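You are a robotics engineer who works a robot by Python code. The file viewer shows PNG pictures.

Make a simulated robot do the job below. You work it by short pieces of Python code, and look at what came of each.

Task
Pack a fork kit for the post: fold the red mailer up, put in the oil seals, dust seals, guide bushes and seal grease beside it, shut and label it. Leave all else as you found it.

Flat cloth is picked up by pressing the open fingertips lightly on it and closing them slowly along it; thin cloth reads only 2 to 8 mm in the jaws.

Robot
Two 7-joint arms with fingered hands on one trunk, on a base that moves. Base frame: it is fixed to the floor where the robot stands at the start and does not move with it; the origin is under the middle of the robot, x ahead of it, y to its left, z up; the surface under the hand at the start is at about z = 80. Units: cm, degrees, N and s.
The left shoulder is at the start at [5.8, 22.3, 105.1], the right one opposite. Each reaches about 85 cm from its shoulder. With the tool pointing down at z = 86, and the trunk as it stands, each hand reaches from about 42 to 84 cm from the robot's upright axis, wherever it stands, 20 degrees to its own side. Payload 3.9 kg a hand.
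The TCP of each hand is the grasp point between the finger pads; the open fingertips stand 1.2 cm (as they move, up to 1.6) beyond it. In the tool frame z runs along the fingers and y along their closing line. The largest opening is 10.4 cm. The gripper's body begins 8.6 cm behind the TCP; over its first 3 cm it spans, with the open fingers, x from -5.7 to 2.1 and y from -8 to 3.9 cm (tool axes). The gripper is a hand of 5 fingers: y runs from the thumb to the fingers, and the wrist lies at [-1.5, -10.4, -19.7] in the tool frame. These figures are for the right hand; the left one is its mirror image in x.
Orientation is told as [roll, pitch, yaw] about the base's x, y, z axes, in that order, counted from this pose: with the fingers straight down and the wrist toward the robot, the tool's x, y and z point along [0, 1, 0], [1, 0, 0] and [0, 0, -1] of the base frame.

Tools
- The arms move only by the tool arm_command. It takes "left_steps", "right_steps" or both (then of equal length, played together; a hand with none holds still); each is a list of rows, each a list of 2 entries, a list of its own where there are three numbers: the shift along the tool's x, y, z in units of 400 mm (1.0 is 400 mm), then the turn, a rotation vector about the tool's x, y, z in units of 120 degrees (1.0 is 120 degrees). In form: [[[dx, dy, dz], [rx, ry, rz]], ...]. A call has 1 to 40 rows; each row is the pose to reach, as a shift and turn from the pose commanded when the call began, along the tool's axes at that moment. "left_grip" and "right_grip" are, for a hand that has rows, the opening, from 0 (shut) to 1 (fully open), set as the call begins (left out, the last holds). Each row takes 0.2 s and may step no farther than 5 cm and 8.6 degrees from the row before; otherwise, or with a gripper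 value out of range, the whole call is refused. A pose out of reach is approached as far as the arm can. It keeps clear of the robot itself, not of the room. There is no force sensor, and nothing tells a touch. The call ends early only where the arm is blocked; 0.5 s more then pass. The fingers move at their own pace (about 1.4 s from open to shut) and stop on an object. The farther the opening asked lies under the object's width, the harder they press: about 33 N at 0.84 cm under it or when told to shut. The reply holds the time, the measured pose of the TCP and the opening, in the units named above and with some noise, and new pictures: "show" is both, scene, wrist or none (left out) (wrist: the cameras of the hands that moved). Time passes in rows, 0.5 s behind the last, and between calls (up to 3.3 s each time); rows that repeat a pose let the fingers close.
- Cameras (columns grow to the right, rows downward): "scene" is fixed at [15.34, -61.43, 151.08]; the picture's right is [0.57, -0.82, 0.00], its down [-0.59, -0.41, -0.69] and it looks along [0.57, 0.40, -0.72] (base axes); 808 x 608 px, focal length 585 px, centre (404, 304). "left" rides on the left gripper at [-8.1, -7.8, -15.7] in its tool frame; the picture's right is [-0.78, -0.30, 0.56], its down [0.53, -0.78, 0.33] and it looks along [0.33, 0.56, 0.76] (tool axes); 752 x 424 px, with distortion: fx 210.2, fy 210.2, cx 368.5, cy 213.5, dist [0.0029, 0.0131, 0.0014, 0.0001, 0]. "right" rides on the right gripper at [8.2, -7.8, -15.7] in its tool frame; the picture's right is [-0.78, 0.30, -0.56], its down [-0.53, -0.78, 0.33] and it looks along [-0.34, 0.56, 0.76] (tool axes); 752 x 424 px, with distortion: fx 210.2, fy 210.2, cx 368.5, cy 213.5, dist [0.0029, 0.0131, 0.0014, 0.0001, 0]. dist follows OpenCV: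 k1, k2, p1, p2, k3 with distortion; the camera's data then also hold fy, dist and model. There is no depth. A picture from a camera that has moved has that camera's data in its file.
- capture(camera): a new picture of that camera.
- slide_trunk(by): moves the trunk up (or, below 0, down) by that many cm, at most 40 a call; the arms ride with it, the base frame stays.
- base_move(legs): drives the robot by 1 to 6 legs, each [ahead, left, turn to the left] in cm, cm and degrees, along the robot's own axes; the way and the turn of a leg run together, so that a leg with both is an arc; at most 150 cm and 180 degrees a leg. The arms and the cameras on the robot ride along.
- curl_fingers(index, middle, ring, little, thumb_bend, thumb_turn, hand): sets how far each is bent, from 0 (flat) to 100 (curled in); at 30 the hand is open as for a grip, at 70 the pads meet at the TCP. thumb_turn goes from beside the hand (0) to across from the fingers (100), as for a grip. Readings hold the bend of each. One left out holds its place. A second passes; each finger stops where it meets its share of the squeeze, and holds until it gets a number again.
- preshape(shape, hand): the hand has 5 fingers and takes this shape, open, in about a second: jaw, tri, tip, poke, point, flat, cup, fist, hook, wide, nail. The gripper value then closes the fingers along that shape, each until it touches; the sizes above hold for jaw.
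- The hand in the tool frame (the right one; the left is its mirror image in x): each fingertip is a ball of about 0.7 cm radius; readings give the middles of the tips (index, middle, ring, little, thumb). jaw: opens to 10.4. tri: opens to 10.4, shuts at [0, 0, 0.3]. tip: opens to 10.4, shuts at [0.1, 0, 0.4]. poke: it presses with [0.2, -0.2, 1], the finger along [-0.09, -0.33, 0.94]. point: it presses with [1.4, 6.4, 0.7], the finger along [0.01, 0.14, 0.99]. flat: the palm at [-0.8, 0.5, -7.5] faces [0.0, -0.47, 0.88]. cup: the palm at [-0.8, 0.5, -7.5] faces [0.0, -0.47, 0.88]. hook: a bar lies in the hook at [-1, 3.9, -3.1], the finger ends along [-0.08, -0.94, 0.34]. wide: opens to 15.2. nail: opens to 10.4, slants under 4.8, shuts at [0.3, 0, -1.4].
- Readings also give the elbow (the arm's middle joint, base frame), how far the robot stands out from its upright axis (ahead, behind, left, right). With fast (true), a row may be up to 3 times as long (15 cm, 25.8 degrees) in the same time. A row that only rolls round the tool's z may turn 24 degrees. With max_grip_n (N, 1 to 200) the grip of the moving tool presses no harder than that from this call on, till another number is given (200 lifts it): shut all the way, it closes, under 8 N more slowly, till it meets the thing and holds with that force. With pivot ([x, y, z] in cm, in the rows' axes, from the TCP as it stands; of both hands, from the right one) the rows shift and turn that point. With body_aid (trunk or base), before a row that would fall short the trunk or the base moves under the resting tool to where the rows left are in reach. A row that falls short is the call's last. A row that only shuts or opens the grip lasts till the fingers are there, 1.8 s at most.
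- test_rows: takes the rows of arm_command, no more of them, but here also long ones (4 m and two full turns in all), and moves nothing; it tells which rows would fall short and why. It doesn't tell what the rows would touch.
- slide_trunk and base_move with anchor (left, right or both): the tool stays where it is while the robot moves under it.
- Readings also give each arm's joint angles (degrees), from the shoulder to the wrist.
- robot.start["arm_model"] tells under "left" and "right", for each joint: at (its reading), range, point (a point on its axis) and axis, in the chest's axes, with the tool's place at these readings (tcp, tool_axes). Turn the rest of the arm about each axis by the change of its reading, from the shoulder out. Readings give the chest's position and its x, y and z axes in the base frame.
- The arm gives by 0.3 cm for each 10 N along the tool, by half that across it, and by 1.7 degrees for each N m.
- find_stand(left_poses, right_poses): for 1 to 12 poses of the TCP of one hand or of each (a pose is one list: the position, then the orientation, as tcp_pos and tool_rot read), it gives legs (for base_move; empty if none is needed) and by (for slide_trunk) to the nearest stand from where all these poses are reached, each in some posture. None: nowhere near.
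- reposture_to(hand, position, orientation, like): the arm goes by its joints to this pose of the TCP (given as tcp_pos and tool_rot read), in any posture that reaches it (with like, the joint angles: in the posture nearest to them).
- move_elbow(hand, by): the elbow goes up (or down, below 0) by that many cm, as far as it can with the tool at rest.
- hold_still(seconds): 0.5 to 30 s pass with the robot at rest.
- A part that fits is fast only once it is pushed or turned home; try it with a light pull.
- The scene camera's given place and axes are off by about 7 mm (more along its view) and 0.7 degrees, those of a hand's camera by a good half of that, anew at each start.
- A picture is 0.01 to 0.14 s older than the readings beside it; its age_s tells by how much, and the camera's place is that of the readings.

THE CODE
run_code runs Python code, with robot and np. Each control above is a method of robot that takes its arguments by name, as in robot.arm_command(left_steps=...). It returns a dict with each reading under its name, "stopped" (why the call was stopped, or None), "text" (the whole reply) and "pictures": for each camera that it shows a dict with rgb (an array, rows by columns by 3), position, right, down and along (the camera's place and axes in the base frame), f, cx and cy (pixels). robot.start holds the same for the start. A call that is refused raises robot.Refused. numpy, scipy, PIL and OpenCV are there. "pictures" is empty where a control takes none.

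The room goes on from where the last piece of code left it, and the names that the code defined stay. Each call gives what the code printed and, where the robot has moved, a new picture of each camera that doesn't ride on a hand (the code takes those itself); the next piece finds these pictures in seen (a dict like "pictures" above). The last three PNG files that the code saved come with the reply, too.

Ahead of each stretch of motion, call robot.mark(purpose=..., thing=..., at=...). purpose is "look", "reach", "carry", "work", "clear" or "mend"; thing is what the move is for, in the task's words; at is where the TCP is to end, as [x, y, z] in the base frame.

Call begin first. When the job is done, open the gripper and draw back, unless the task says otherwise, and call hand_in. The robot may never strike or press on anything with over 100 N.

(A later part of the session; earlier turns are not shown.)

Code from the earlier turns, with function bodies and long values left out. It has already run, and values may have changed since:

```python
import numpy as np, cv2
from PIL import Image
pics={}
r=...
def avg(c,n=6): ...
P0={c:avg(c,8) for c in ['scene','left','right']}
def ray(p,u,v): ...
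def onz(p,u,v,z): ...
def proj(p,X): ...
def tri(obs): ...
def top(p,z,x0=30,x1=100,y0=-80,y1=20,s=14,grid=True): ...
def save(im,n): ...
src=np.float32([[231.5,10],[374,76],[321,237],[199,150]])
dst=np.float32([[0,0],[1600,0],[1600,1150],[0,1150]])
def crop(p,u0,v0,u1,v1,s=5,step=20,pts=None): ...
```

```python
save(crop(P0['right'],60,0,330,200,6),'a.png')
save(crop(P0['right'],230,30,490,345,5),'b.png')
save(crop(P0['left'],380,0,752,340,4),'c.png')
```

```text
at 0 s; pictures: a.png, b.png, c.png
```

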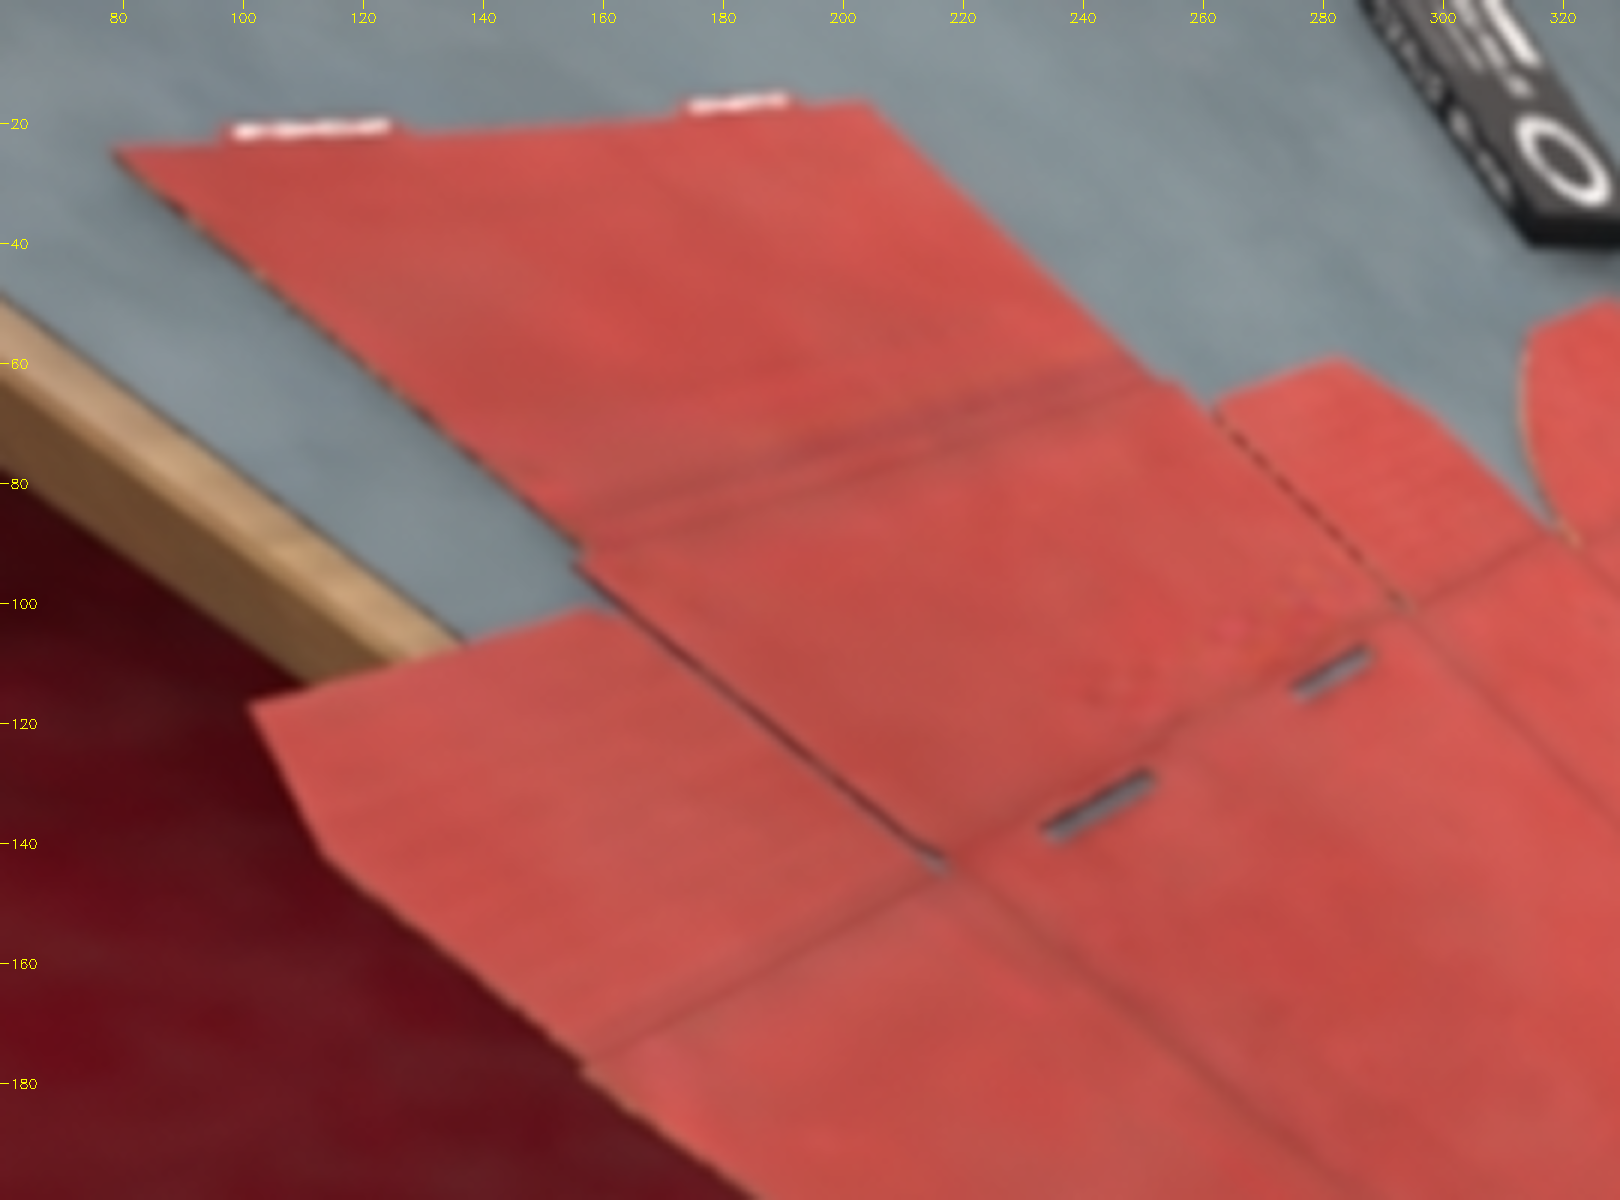

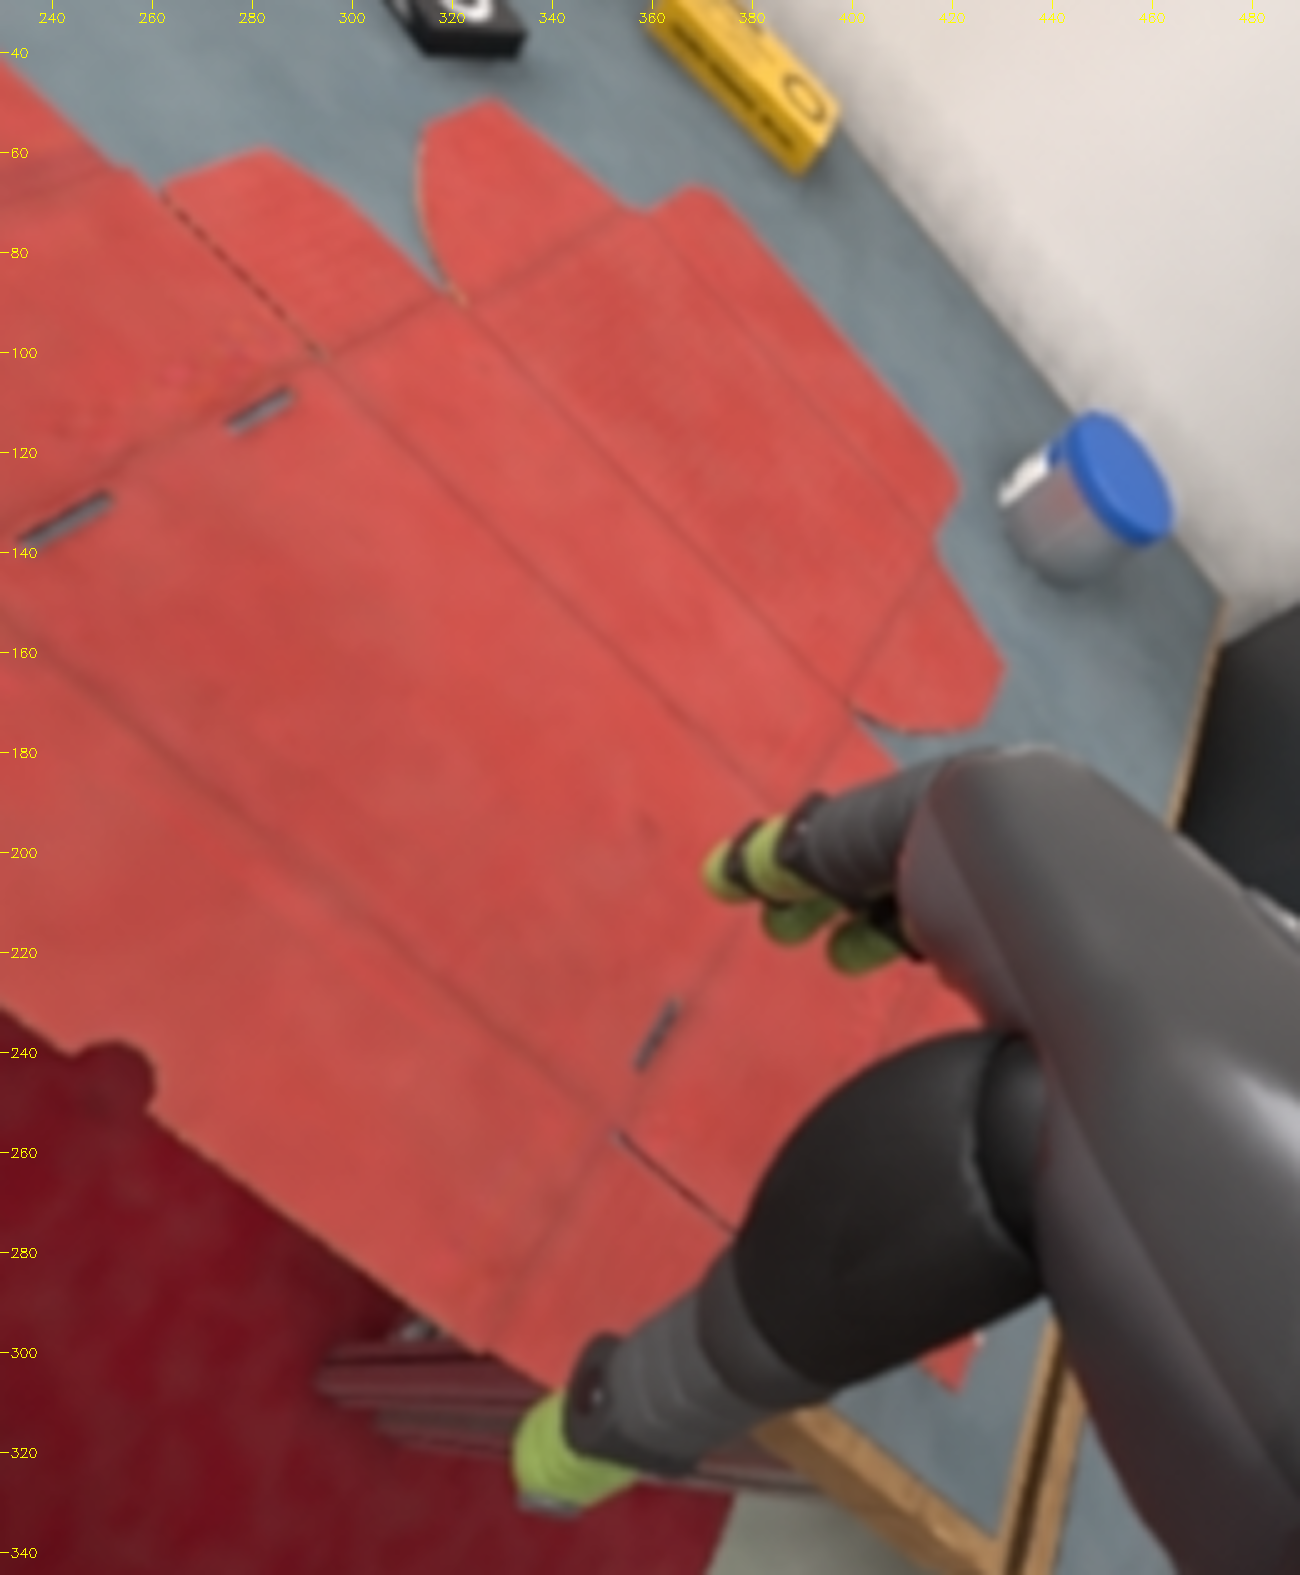

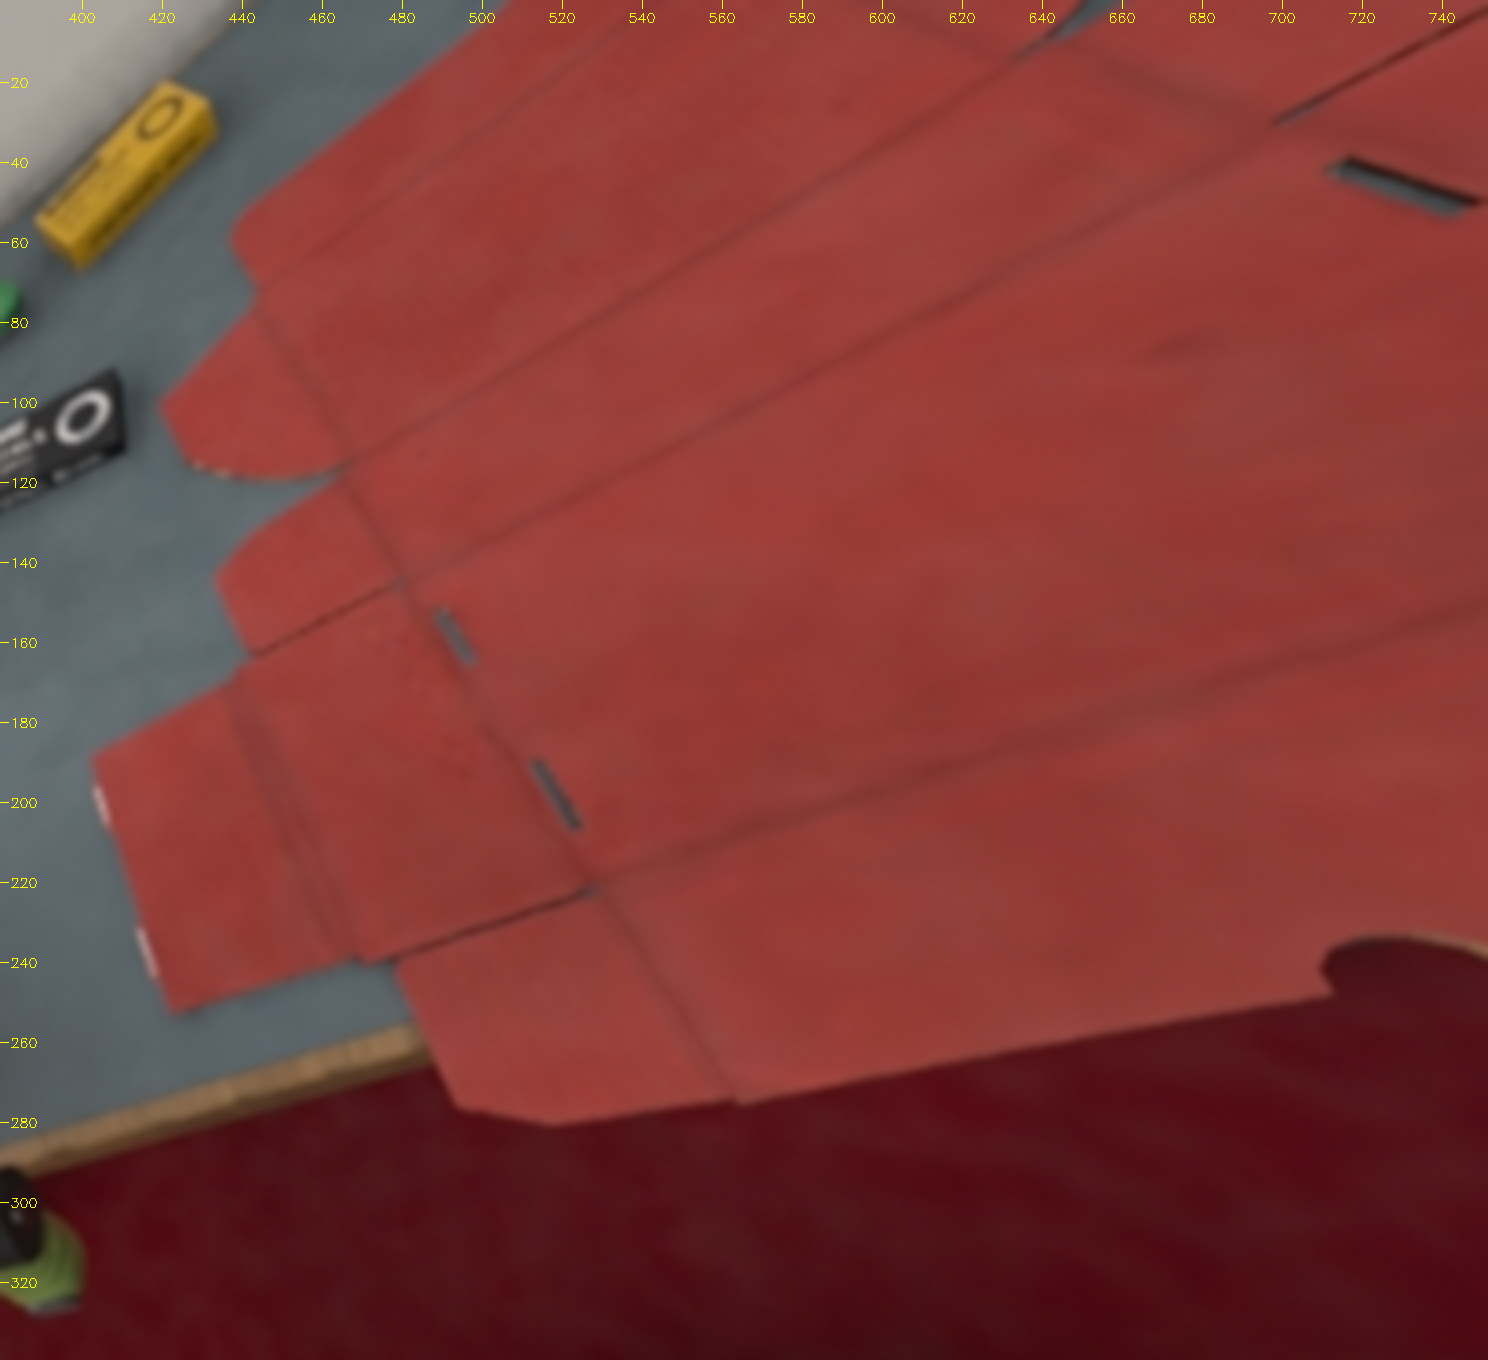

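```python
from scipy.optimize import least_squares
from scipy.spatial.transform import Rotation as Rot
np.set_printoptions(precision=2,suppress=True,linewidth=150)
R0=np.array([[0,1,0],[1,0,0],[0,0,-1.]]).T
def rpy2R(r): return Rot.from_euler('xyz',r,degrees=True).as_matrix()@R0
def R2rpy(R): return Rot.from_matrix(R@R0.T).as_euler('xyz',degrees=True)
O={'scene':dict(Lif=(273.7,335.8),Lib=(340.3,289.8),Ltf=(287.8,324.5),Ltb=(326,298.5),Lsf=(359,382.8),Lsb=(397.3,352),Lb=(411.5,336.2),Lf=(337.8,396.5),Lof=(303.2,366.5),Lob=(377,311.7),Lw=(462,260),Lbe=(405.3,296.5),blk=(445,258.5),Rsb=(518.2,442.5),Rsf=(480.7,482.5),Rb=(537,427.2),Rf=(464.8,505.7),Rif=(578.8,595.8),Rfw=(424,549.2),Rw=(643.5,369.5),yr=(566.9,236.9),yl=(513.2,218.4)),
'right':dict(Lif=(77.8,24.5),Lib=(204.2,16.2),Ltf=(111.3,21),Ltb=(182.5,16.7),Lsf=(242.8,133.7),Lsb=(281.5,111.7),Lb=(294.2,100.7),Lf=(217,144.2),Lof=(154.8,93.7),Lob=(255.8,63.2),Lfe=(100.7,117.2),Lfw=(156.2,178.2),Lbe=(282.5,58.3),blk=(314.5,40.7),Lw=(328.1,48.7),Rw=(430.5,162.5),Rsf=(360.9,236.7),Rf=(352.5,256.3),Rif=(421.1,308.3),Rfw=(326.1,300.5),yr=(389.5,64.9),nl=(243.9,240.7)),
'left':dict(Lif=(423,253.3),Lib=(402.3,189.5),Ltf=(416.3,237.5),Ltb=(404.8,201),Lsf=(518.8,198.3),Lsb=(493.5,158.5),Lb=(479.5,145.5),Lf=(528.3,222),Lof=(471.5,240.8),Lfe=(493.8,276.5),Lfw=(564.5,275.8),Lbe=(433,143.8),Lw=(419,100.8),Rb=(698.3,30.3),Rsb=(730,46),nl=(712.8,248),yr=(434,32),yl=(400,67.5),blk=(411.3,112.5))}
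names=sorted({k for c in O for k in O[c]})
def adj(p,d):
    # d: shift and turn in the camera's own axes
    M=np.array([p['right'],p['down'],p['along']]).T
    U,_,Vt=np.linalg.svd(M);M=U@Vt
    M2=M@Rot.from_rotvec(np.radians(d[3:])).as_matrix()
    q=dict(p);q['position']=np.array(p['position'])+M@d[:3];q['right'],q['down'],q['along']=M2.T
    return q
S=robot.start
def tips(st,h): return np.array(st[h+'_tcp_pos'])+np.array(st[h+'_fingertips'])@rpy2R(st[h+'_tool_rot']).T
tipsR=tips(S,'right');tipsL=tips(S,'left')
print(proj(P0['right'],tipsR));print(proj(P0['left'],tipsL));print(proj(P0['scene'],tipsL),proj(P0['scene'],tipsR))
X0=np.array([tri([(P0[c],*O[c][n]) for c in O if n in O[c]])[0] for n in names])
cams=['scene','left','right']
flat=['Lsf','Lsb','Rsf','Rsb','Lb','Lf','Rb','Rf']
def res(x):
    r=[];X=dict(zip(names,x[19:].reshape(-1,3)))
    for i,c in enumerate(cams):
        d=x[6*i:6*i+6];q=adj(P0[c],d)
        s=(.45,.45) if c=='scene' else (.25,.25)
        r+=list(d[:3]/s[0])+list(d[3:]/s[1])
        for n,uv in O[c].items(): r+=list((proj(q,X[n])-uv)/0.6)
    for n in flat: r.append((X[n][2]-x[18])/0.05)
    return np.array(r)
sol=least_squares(res,np.r_[np.zeros(18),80,X0.ravel()],loss='soft_l1')
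print(sol.x[:18].reshape(3,6),sol.x[18],sol.cost)
for n,X,Xi in zip(names,sol.x[19:].reshape(-1,3),X0): print(n,X,Xi)
```

```text
[[377.35 203.71]
 [388.46 210.38]
 [403.18 217.6 ]
 [424.03 221.37]
 [342.78 321.88]]
[[360.6  203.21]
 [348.88 211.71]
 [334.72 218.33]
 [312.9  222.49]
 [396.4  323.44]]
[[267.4  238.03]
 [258.86 233.66]
 [249.75 226.45]
 [237.64 212.76]
 [197.86 284.58]] [[441.13 430.93]
 [453.42 436.72]
 [467.57 442.55]
 [479.19 442.5 ]
 [385.94 512.74]]
[[-0.05  0.32 -0.17  0.07  0.4   0.43]
 [ 0.15  0.07  0.15 -0.17 -0.06  0.09]
 [ 0.11 -0.26 -0.14  0.08  0.02 -0.13]] 79.26806502875887 9.44116971771699
Lb [ 66.52 -27.72  79.26] [ 66.16 -27.67  79.63]
Lbe [ 73.28 -21.72  79.41] [ 72.85 -21.73  79.79]
Lf [ 50.7  -25.25  79.25] [ 50.55 -25.22  79.4 ]
Lfe [ 46.09 -17.18  79.3 ] [ 46.16 -17.18  78.85]
Lfw [ 43.11 -24.13  79.19] [ 43.1  -24.23  78.86]
Lib [ 68.27 -11.65  79.39] [ 67.99 -11.61  79.56]
Lif [53.95 -9.45 79.47] [53.93 -9.26 79.28]
Lob [ 67.65 -20.02  79.39] [ 67.   -20.08  79.81]
Lof [ 51.98 -17.36  79.32] [ 51.88 -17.32  79.35]
Lsb [ 62.54 -27.7   79.27] [ 62.16 -27.68  79.73]
Lsf [ 54.38 -26.36  79.28] [ 54.13 -26.36  79.65]
Ltb [ 65.31 -10.9   79.33] [ 65.11 -10.86  79.47]
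Ltf [57.11 -9.59 79.37] [57.07 -9.45 79.27]
Lw [ 86.87 -25.12  79.4 ] [ 86.05 -25.1   80.  ]
Rb [ 62.59 -51.74  79.26] [ 62.28 -51.3   80.1 ]
Rf [ 46.74 -49.22  79.27] [ 46.34 -48.92  79.96]
Rfw [ 39.23 -47.91  79.21] [ 38.98 -47.66  79.9 ]
Rif [ 44.87 -65.49  79.17] [ 44.7  -65.04  79.54]
Rsb [ 58.75 -50.76  79.29] [ 58.5  -50.29  80.18]
Rsf [ 50.63 -49.35  79.27] [ 50.11 -49.04  80.  ]
Rw [ 81.25 -60.79  79.14] [ 80.5  -60.26  79.65]
blk [ 85.64 -22.25  79.21] [ 84.84 -22.27  79.8 ]
nl [ 41.34 -34.94  79.24] [ 41.28 -35.1   79.11]
yl [103.4  -27.13  79.22] [101.26 -26.94  80.88]
yr [103.87 -38.25  79.46] [102.68 -37.99  80.19]
at 0 s; pictures: none, as the robot has not moved
```

```python
CAL={c:sol.x[6*i:6*i+6].copy() for i,c in enumerate(cams)}
def cal(c,p): return adj(p,CAL[c])
C0={c:cal(c,P0[c]) for c in cams}
def Rz(a): return Rot.from_euler('z',a,degrees=True).as_matrix()
def Ry(a): return Rot.from_euler('y',a,degrees=True).as_matrix()
def Rx(a): return Rot.from_euler('x',a,degrees=True).as_matrix()
TO=np.array([56.64,-38.48,79.15]);TA=-9.1   # table frame: origin, heading
def T2W(p): return TO+np.asarray(p,float)@Rz(TA).T
def W2T(p): return (np.asarray(p,float)-TO)@Rz(TA)
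def plane(p,o,e_up,e_left,a0,a1,b0,b1,s=20,g=5):
    A=np.arange(a1,a0,-1/s);B=np.arange(b1,b0,-1/s);BB,AA=np.meshgrid(B,A)
    W=o+AA[...,None]*e_up+BB[...,None]*e_left
    uv=proj(p,W).astype(np.float32);im=cv2.remap(p['rgb'],uv[...,0],uv[...,1],cv2.INTER_CUBIC)
    im[(W-p['position'])@p['along']<0]=0
    for a in range(int(np.ceil(a0/g))*g,int(a1)+1,g):
        r=int((a1-a)*s);cv2.putText(im,str(a),(2,r+4),0,.45,(255,255,0),1)
        for b in range(int(np.ceil(b0/g))*g,int(b1)+1,g): cv2.drawMarker(im,(int((b1-b)*s),r),(255,255,0),cv2.MARKER_CROSS,5,1)
    for b in range(int(np.ceil(b0/g))*g,int(b1)+1,g): cv2.putText(im,str(b),(int((b1-b)*s)-10,12),0,.45,(255,255,0),1)
    return im
def topT(p,w=0.15,u0=-20,u1=40,v0=-35,v1=35,s=20,g=5): return plane(p,T2W([0,0,w]),Rz(TA)[:,0],Rz(TA)[:,1],u0,u1,v0,v1,s,g)
save(topT(C0['scene']),'a.png');save(topT(C0['right']),'b.png')
Rl=rpy2R(S['left_tool_rot']);pl=np.array(S['left_tcp_pos'])
save(plane(C0['scene'],pl,-Rl[:,2],-Rl[:,1],-6,34,-14,26,s=25,g=2),'c.png')
```

```text
at 0 s; pictures: a.png, b.png, c.png
```

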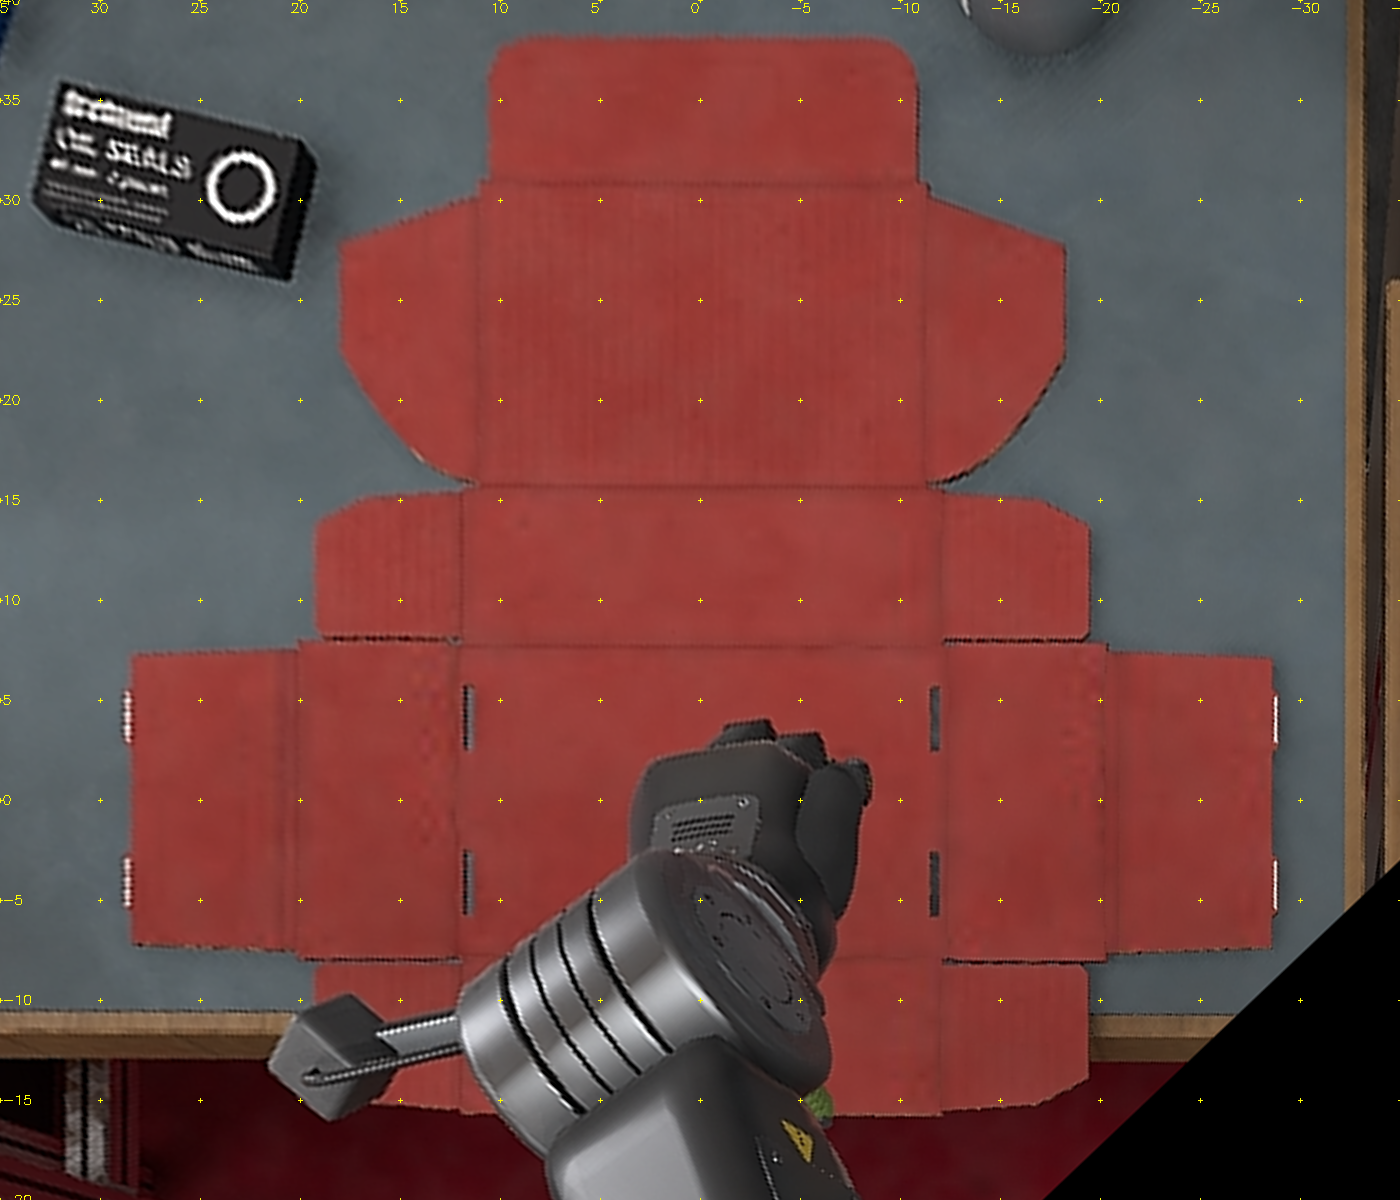

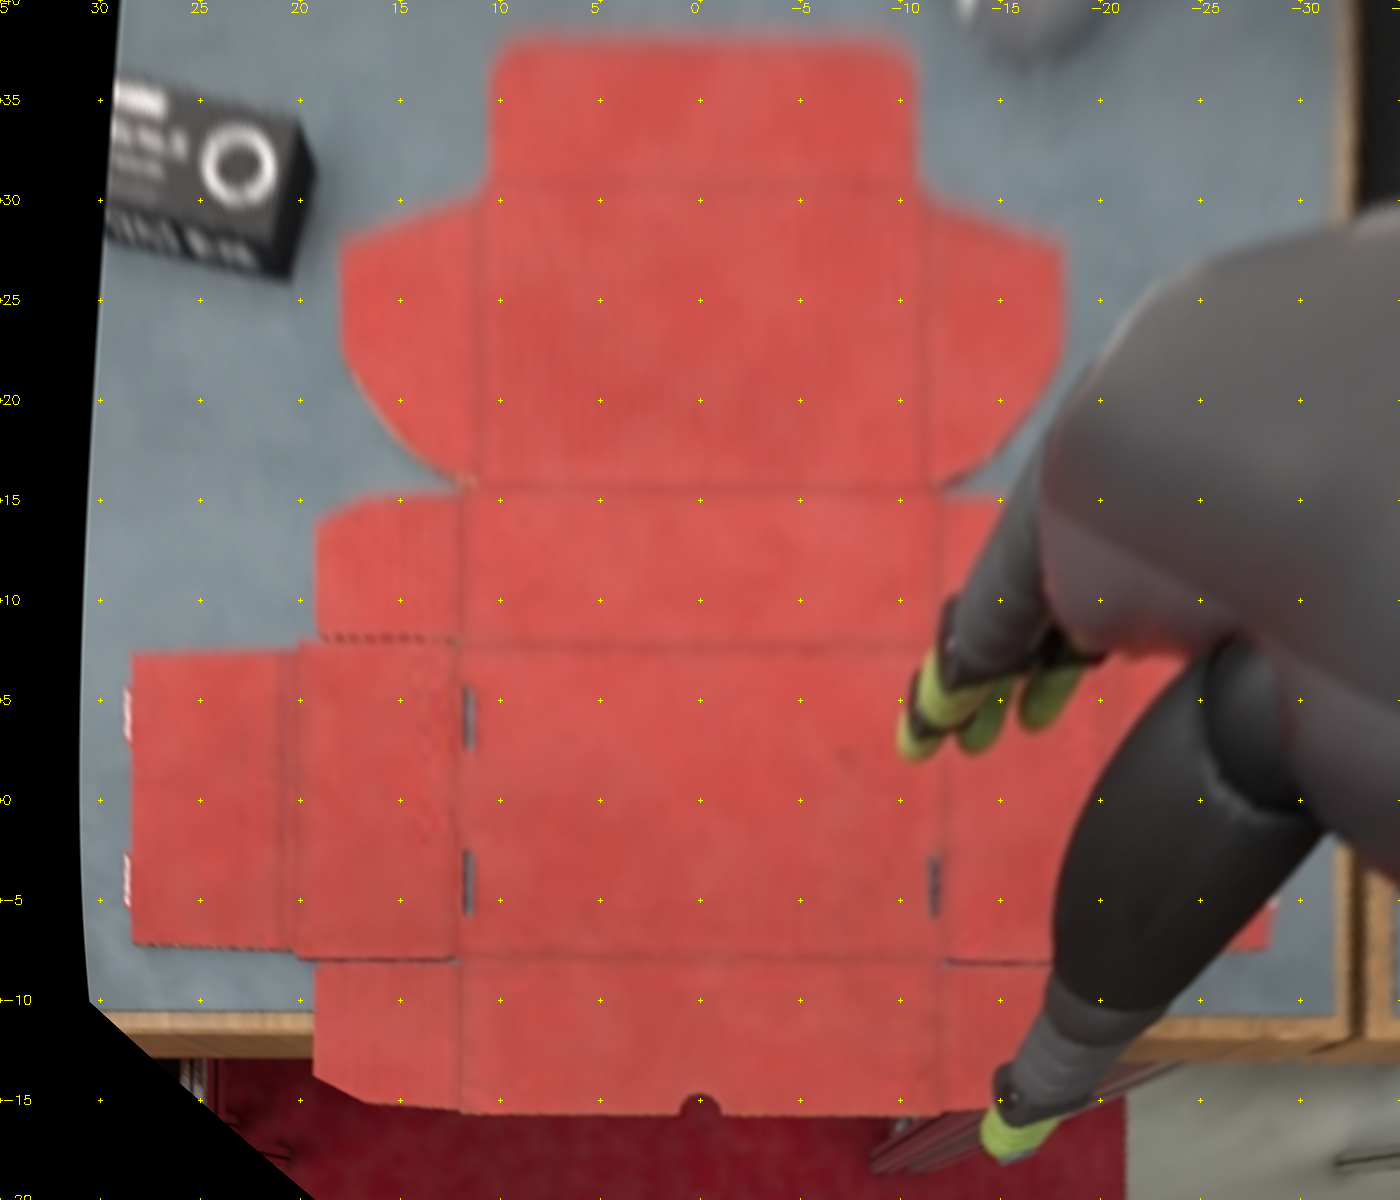

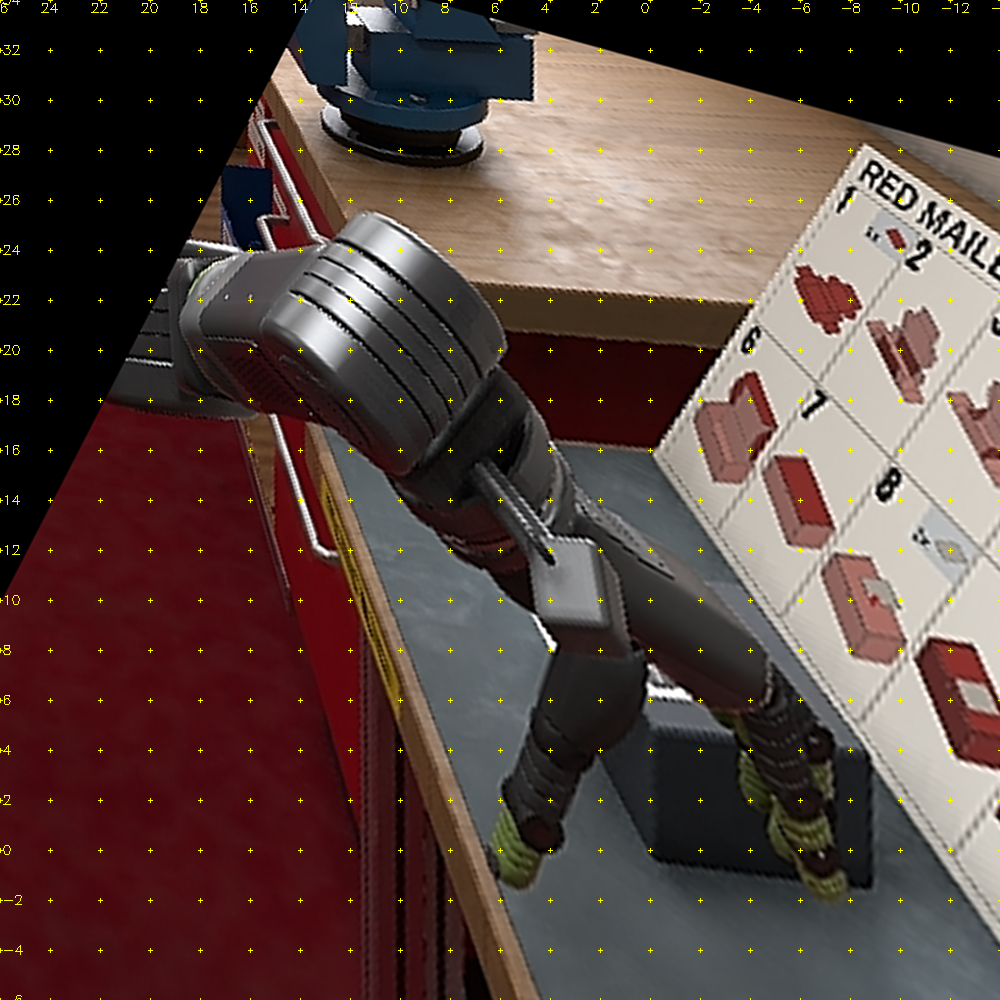

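```python
TO=T2W([-0.08,-0.1,0])
AM=S['arm_model']
def fk(h,q):
    m=AM[h];R=np.eye(3);t=np.zeros(3);pts=[]
    for i in range(7):
        p=np.array(m['point'][i]);a=np.array(m['axis'][i]);a=a/np.linalg.norm(a)
        pts.append(R@p+t)
        Ri=Rot.from_rotvec(a*np.radians(q[i]-m['at'][i])).as_matrix()
        t=R@(p-Ri@p)+t;R=R@Ri
    return R@np.array(m['tcp'])+t,R@np.array(m['tool_axes']).T,np.array(pts)
def ik(h,p,R,q0,wq=0.002):
    lo,hi=np.array(AM[h]['range']).T
    def f(q):
        P,Q,_=fk(h,q);return np.r_[P-p,Rot.from_matrix(Q@R.T).as_rotvec()*20,wq*(q-q0)]
    s=least_squares(f,np.clip(q0,lo+.1,hi-.1),bounds=(lo,hi),max_nfev=60)
    return s.x,np.linalg.norm(s.fun[:6])
def ori(yaw,pitch=0,roll=0): return Rz(yaw)@Ry(pitch)@Rx(roll)@R0   # in the table frame
Cx=np.array(S['chest axes']).T;Cp=np.array(S['chest position'])
def chk(h,stand,tip,R,off,dz=0,q0=None):
    p=np.array(tip,float)-R@np.array(off)
    pr=p-np.array([stand[0],stand[1],-TO[2]+dz])
    q0=np.array([30,50,-30,90,60,-40,20.]) if q0 is None else q0
    q,e=ik(h,Cx.T@(pr-Cp),Cx.T@R,q0)
    el=Cx@fk(h,q)[2][3]+Cp+np.array([stand[0],stand[1],-TO[2]+dz])
    return q.round(0),round(e,2),el.round(0)
FL=[-1,10.6,-1.9]
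for su in [-58,-52,-46]:
    print(su)
    for n,tip,R,off in [('front',[-13.5,-5,-1],ori(25,-30),FL),('lid',[20,-9,1],ori(60,-20),FL),('lid90',[20,-9,1],ori(90,-20),FL),('over',[-1,-9,10],ori(80,-10),FL),('ear',[9,-18,4],ori(90,-10),FL),('side',[0,-27,1],ori(70,-20),FL),('side90',[0,-27,1],ori(90,-20),FL),('pinch',[0,-12,4],ori(90,0),[0,0,0]),('nail',[22,-18,1],ori(90,-20),[0,0,0]),('hold',[1,0,1],ori(80,0),[0,0,0])]:
        print('  ',n,*chk('right',(su,0),tip,R,off))
```

```text
-58
   front [-13.  21. -26. 137.  -5. -42.  14.] 0.0 [-62. -33.  -3.]
   lid [ 74.  13. -23.  25.  81. -66. -77.] 0.01 [-23. -29.  14.]
   lid90 [  85.   12.  -54.    7.  111.  -73. -105.] 8.2 [-21. -28.  19.]
   over [ 62.  39. -31.  86.  93. -87. -48.] 0.0 [-30. -42.  11.]
   ear [  90.   20.  -48.    7.   96.  -94. -104.] 1.38 [-21. -32.  22.]
   side [ 43.  46. -12.  67. 100. -85. -77.] 0.0 [-38. -46.   8.]
   side90 [  73.   33.  -20.   20.   85. -107. -109.] 0.02 [-26. -39.  15.]
   pinch [ 73.  24. -41.  71.  84. -92. -55.] 0.0 [-24. -34.  13.]
   nail [  89.   11.  -40.    7.   97.  -73. -101.] 9.51 [-20. -27.  22.]
   hold [ 72.  12. -48.  68.  74. -80. -39.] 0.0 [-23. -28.  12.]
-52
   front [-29.  17. -23. 142.  -7. -34.   5.] 0.0 [-64. -31.   0.]
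   lid [ 59.  25. -29.  60.  84. -63. -58.] 0.0 [-22. -36.   8.]
   lid90 [  84.   13.  -48.    7.  106.  -81. -104.] 4.31 [-15. -28.  19.]
   over [ 54.  46. -28. 102.  96. -83. -41.] 0.0 [-29. -45.  11.]
   ear [  71.   31.  -28.   46.   88. -100.  -85.] 0.0 [-20. -39.  14.]
   side [ 27.  51.  -3.  82. 105. -82. -73.] 0.0 [-38. -48.   7.]
   side90 [  51.   43.  -16.   55.  100. -104.  -93.] 0.0 [-29. -44.   9.]
   pinch [ 67.  31. -42.  89.  87. -91. -45.] 0.0 [-21. -38.  12.]
   nail [  89.   13.  -53.    7.  110.  -81. -101.] 5.56 [-14. -28.  21.]
   hold [ 68.  19. -51.  87.  74. -79. -28.] 0.0 [-19. -32.  11.]
-46
   front [-47.  10. -20. 144.   1. -20. -13.] 0.43 [-66. -28.   7.]
   lid [ 49.  34. -31.  80.  85. -60. -48.] 0.0 [-21. -40.   6.]
   lid90 [  82.   13.  -31.    8.   89.  -91. -104.] 0.49 [ -9. -29.  18.]
   over [ 46.  54. -24. 116.  99. -79. -36.] 0.0 [-27. -48.  11.]
   ear [ 58.  41. -26.  70.  96. -97. -74.] 0.0 [-20. -43.  11.]
   side [  9.  56.   7.  94. 110. -78. -73.] 0.02 [-39. -50.   8.]
   side90 [  35.   50.   -9.   73.  107. -101.  -87.] 0.0 [-29. -47.   8.]
   pinch [ 62.  38. -41. 105.  88. -88. -37.] 0.0 [-18. -41.  11.]
   nail [  89.   14.  -52.    7.  110.  -89. -100.] 1.66 [ -8. -29.  21.]
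   hold [ 65.  24. -53. 102.  72. -79. -18.] 0.0 [-14. -34.   9.]
at 0 s; pictures: none, as the robot has not moved
```

```python
robot.mark(purpose='reach',thing='red mailer',at=list(T2W([0,0,20])))
r=robot.base_move(legs=[[9.7,-29.9,-9.0]])
print(r['text'])
r=robot.slide_trunk(by=10)
print(r['text']);ST=r
```

```text
clock: 2.1
left_tcp_pos: [54.59, -47.92, 99.93]
left_tool_rot: [0.2, 0.1, -8.6]
left_opening: 10.36
left_shape: jaw
left_bend: [30.0, 30.0, 30.0, 30.0, 30.0, 97.0]
left_fingertips: [[-0.64, 5.8, 0.31], [1.09, 5.89, 0.42], [2.83, 5.98, 0.02], [4.3, 5.64, -1.9], [-0.04, -5.89, 0.19]]
left_joint angles: [96.9, -4.0, -60.3, 90.9, 45.7, -115.4, 73.5]
left_elbow: [47.98, -18.08, 104.61]
right_tcp_pos: [41.83, -81.08, 92.3]
right_tool_rot: [0.1, 0.1, -8.6]
right_opening: 10.37
right_shape: jaw
right_bend: [30.0, 30.0, 30.0, 30.0, 30.0, 97.0]
right_fingertips: [[0.54, 5.75, 0.35], [-1.02, 5.93, 0.38], [-2.84, 5.97, -0.05], [-4.3, 5.72, -1.83], [-0.02, -5.87, 0.2]]
right_joint angles: [30.5, 117.7, -26.6, 119.6, 97.0, -40.0, 23.4]
right_elbow: [1.58, -81.81, 119.28]
trunk travel left (down, up): [-17.5, 21.6]
robot x, y, heading: [7.06, -30.43, -8.9]
stands out: [57.0, 42.3, 27.7, 59.7]
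chest position: [9.1, -31.34, 106.15]
chest axes: [[0.9745, -0.1481, -0.1688], [0.1513, 0.9885, 0.006], [0.166, -0.0314, 0.9856]]
clock: 3.9
left_tcp_pos: [54.55, -47.75, 109.89]
left_tool_rot: [-0.1, 0.2, -8.6]
left_opening: 10.36
left_shape: jaw
left_bend: [30.0, 30.0, 30.0, 30.0, 30.0, 97.0]
left_fingertips: [[-0.64, 5.8, 0.31], [1.09, 5.89, 0.42], [2.83, 5.98, 0.02], [4.3, 5.64, -1.9], [-0.04, -5.89, 0.19]]
left_joint angles: [84.2, -7.9, -53.4, 84.4, 33.8, -114.9, 62.9]
left_elbow: [43.85, -19.65, 111.91]
right_tcp_pos: [41.78, -80.87, 102.14]
right_tool_rot: [0.0, 0.1, -8.6]
right_opening: 10.37
right_shape: jaw
right_bend: [30.0, 30.0, 30.0, 30.0, 30.0, 97.0]
right_fingertips: [[0.54, 5.75, 0.35], [-1.02, 5.93, 0.38], [-2.84, 5.97, -0.05], [-4.3, 5.72, -1.83], [-0.02, -5.87, 0.2]]
right_joint angles: [27.8, 99.3, -19.7, 114.3, 84.9, -57.3, 25.0]
right_elbow: [1.52, -84.96, 120.64]
trunk travel left (down, up): [-27.5, 11.6]
robot x, y, heading: [7.13, -30.46, -8.9]
stands out: [57.0, 38.2, 28.2, 61.8]
chest position: [5.88, -30.49, 116.21]
chest axes: [[0.9872, -0.1507, -0.0525], [0.1511, 0.9885, 0.0027], [0.0515, -0.0106, 0.9986]]
at 4 s; pictures: scene
```

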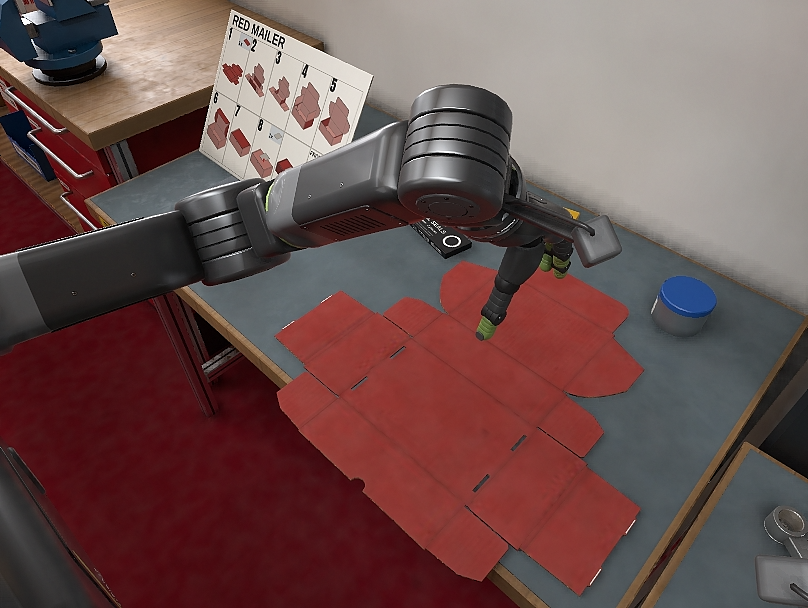

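```python
P1={c:avg(c,6) for c in cams}
C1={c:cal(c,P1[c]) for c in cams}
save(topT(C1['left']),'a.png');save(topT(C1['right']),'b.png')
save(np.vstack([cv2.resize(P1[c]['rgb'],None,fx=1.6,fy=1.6,interpolation=cv2.INTER_CUBIC) for c in ['left','right']]),'c.png')
from scipy.spatial.transform import Slerp
from scipy.interpolate import PchipInterpolator
RT=Rz(TA)
CMD={}
def meas(h,st=None):
    st=st or ST
    return W2T(st[h+'_tcp_pos']),RT.T@rpy2R(st[h+'_tool_rot'])
def sync(*hs):
    for h in hs or ['left','right']: CMD[h]=meas(h)
def tipsT(h,st=None): return W2T(tips(st or ST,h))
def ang(A,B): return np.degrees(Rot.from_matrix(A.T@B).magnitude())
def dense(h,wps,start=None):
    # smooth path from the commanded pose through the waypoints (table frame)
    ps=[start or CMD[h]]+[(np.array(p,float),R) for p,R in wps]
    d=[0]
    for a,b in zip(ps,ps[1:]): d.append(d[-1]+max(np.linalg.norm(a[0]-b[0]),ang(a[1],b[1])*.5,1e-3))
    d=np.array(d)/d[-1];t=np.linspace(0,1,400)
    P=PchipInterpolator(d,np.array([p for p,_ in ps]))(t)
    Rs=Slerp(d,Rot.from_matrix([R for _,R in ps]))(t).as_matrix()
    return P,Rs
def cost(P,Rs,v,w):
    dp=np.linalg.norm(np.diff(P,axis=0),axis=1);da=np.degrees((Rot.from_matrix(Rs[:-1]).inv()*Rot.from_matrix(Rs[1:])).magnitude())
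    return np.r_[0,np.cumsum(np.maximum(dp/v,da/w)+1e-9)]
def plan(paths,v=3.0,w=7.0,n=None):
    D={h:dense(h,p) for h,p in paths.items()};Cs={h:cost(*D[h],v,w) for h in D}
    N=n or int(np.ceil(max(c[-1] for c in Cs.values())))+1
    wt=np.ones(N)
    if N>2: wt[0]=wt[-1]=.55
    s=np.cumsum(wt)/wt.sum();out={}
    for h in D:
        t=np.interp(s*Cs[h][-1],Cs[h],np.arange(400.));P,Rs=D[h]
        out[h]=list(zip(np.array([np.interp(t,np.arange(400),P[:,k]) for k in range(3)]).T,Slerp(np.arange(400),Rot.from_matrix(Rs))(np.clip(t,0,399)).as_matrix()))
    return out
def rows(h,poses):
    p0,Q=CMD[h]
    return [[list(map(float,Q.T@(p-p0)/40)),list(map(float,np.degrees(Rot.from_matrix(Q.T@R).as_rotvec())/120))] for p,R in poses]
def test(paths,**k):
    pl=plan(paths,**k);r=robot.test_rows(**{h+'_steps':rows(h,pl[h][:40]) for h in pl});print(len(list(pl.values())[0]),'rows:',r['text'])
def rep(*hs):
    for h in hs or ['left','right']:
        p,R=meas(h)
        print(h,'tcp',p,'rpy',R2rpy(R).round(1),'err',p-CMD[h][0],round(ang(R,CMD[h][1]),1),'open',ST[h+'_opening'],'q',np.round(ST[h+'_joint angles']).astype(int),'elbow',W2T(ST[h+'_elbow']).round(0))
def play(pl,grip={},**kw):
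    global ST
    N=len(list(pl.values())[0]);i=0
    while i<N:
        a={h+'_steps':rows(h,pl[h][i:i+40]) for h in pl}
        if i==0: a.update({h+'_grip':g for h,g in grip.items()})
        ST=robot.arm_command(**a,**kw)
        for h in pl: CMD[h]=pl[h][min(i+40,N)-1]
        if ST['stopped']:
            print('STOPPED:',ST['stopped']);sync(*pl);return False
        i+=40
    return True
def go(grip={},v=3.0,w=7.0,n=None,quiet=False,kw={},**paths):
    ok=play(plan(paths,v,w,n),grip,**kw)
    if not quiet: rep(*paths)
    return ok
def mark(purpose,thing,p): robot.mark(purpose=purpose,thing=thing,at=[float(x) for x in T2W(p)])
sync();rep()
```

```text
left tcp [-0.52 -9.38 30.74] rpy [-0.1  0.2  0.5] err [0. 0. 0.] 0.0 open 10.36 q [  84   -8  -53   84   34 -115   63] elbow [-16.  17.  33.]
right tcp [ -7.89 -44.11  22.99] rpy [0.  0.1 0.5] err [0. 0. 0.] 0.0 open 10.37 q [ 28  99 -20 114  85 -57  25] elbow [-47. -55.  41.]
at 4 s; pictures: a.png, b.png, c.png
```

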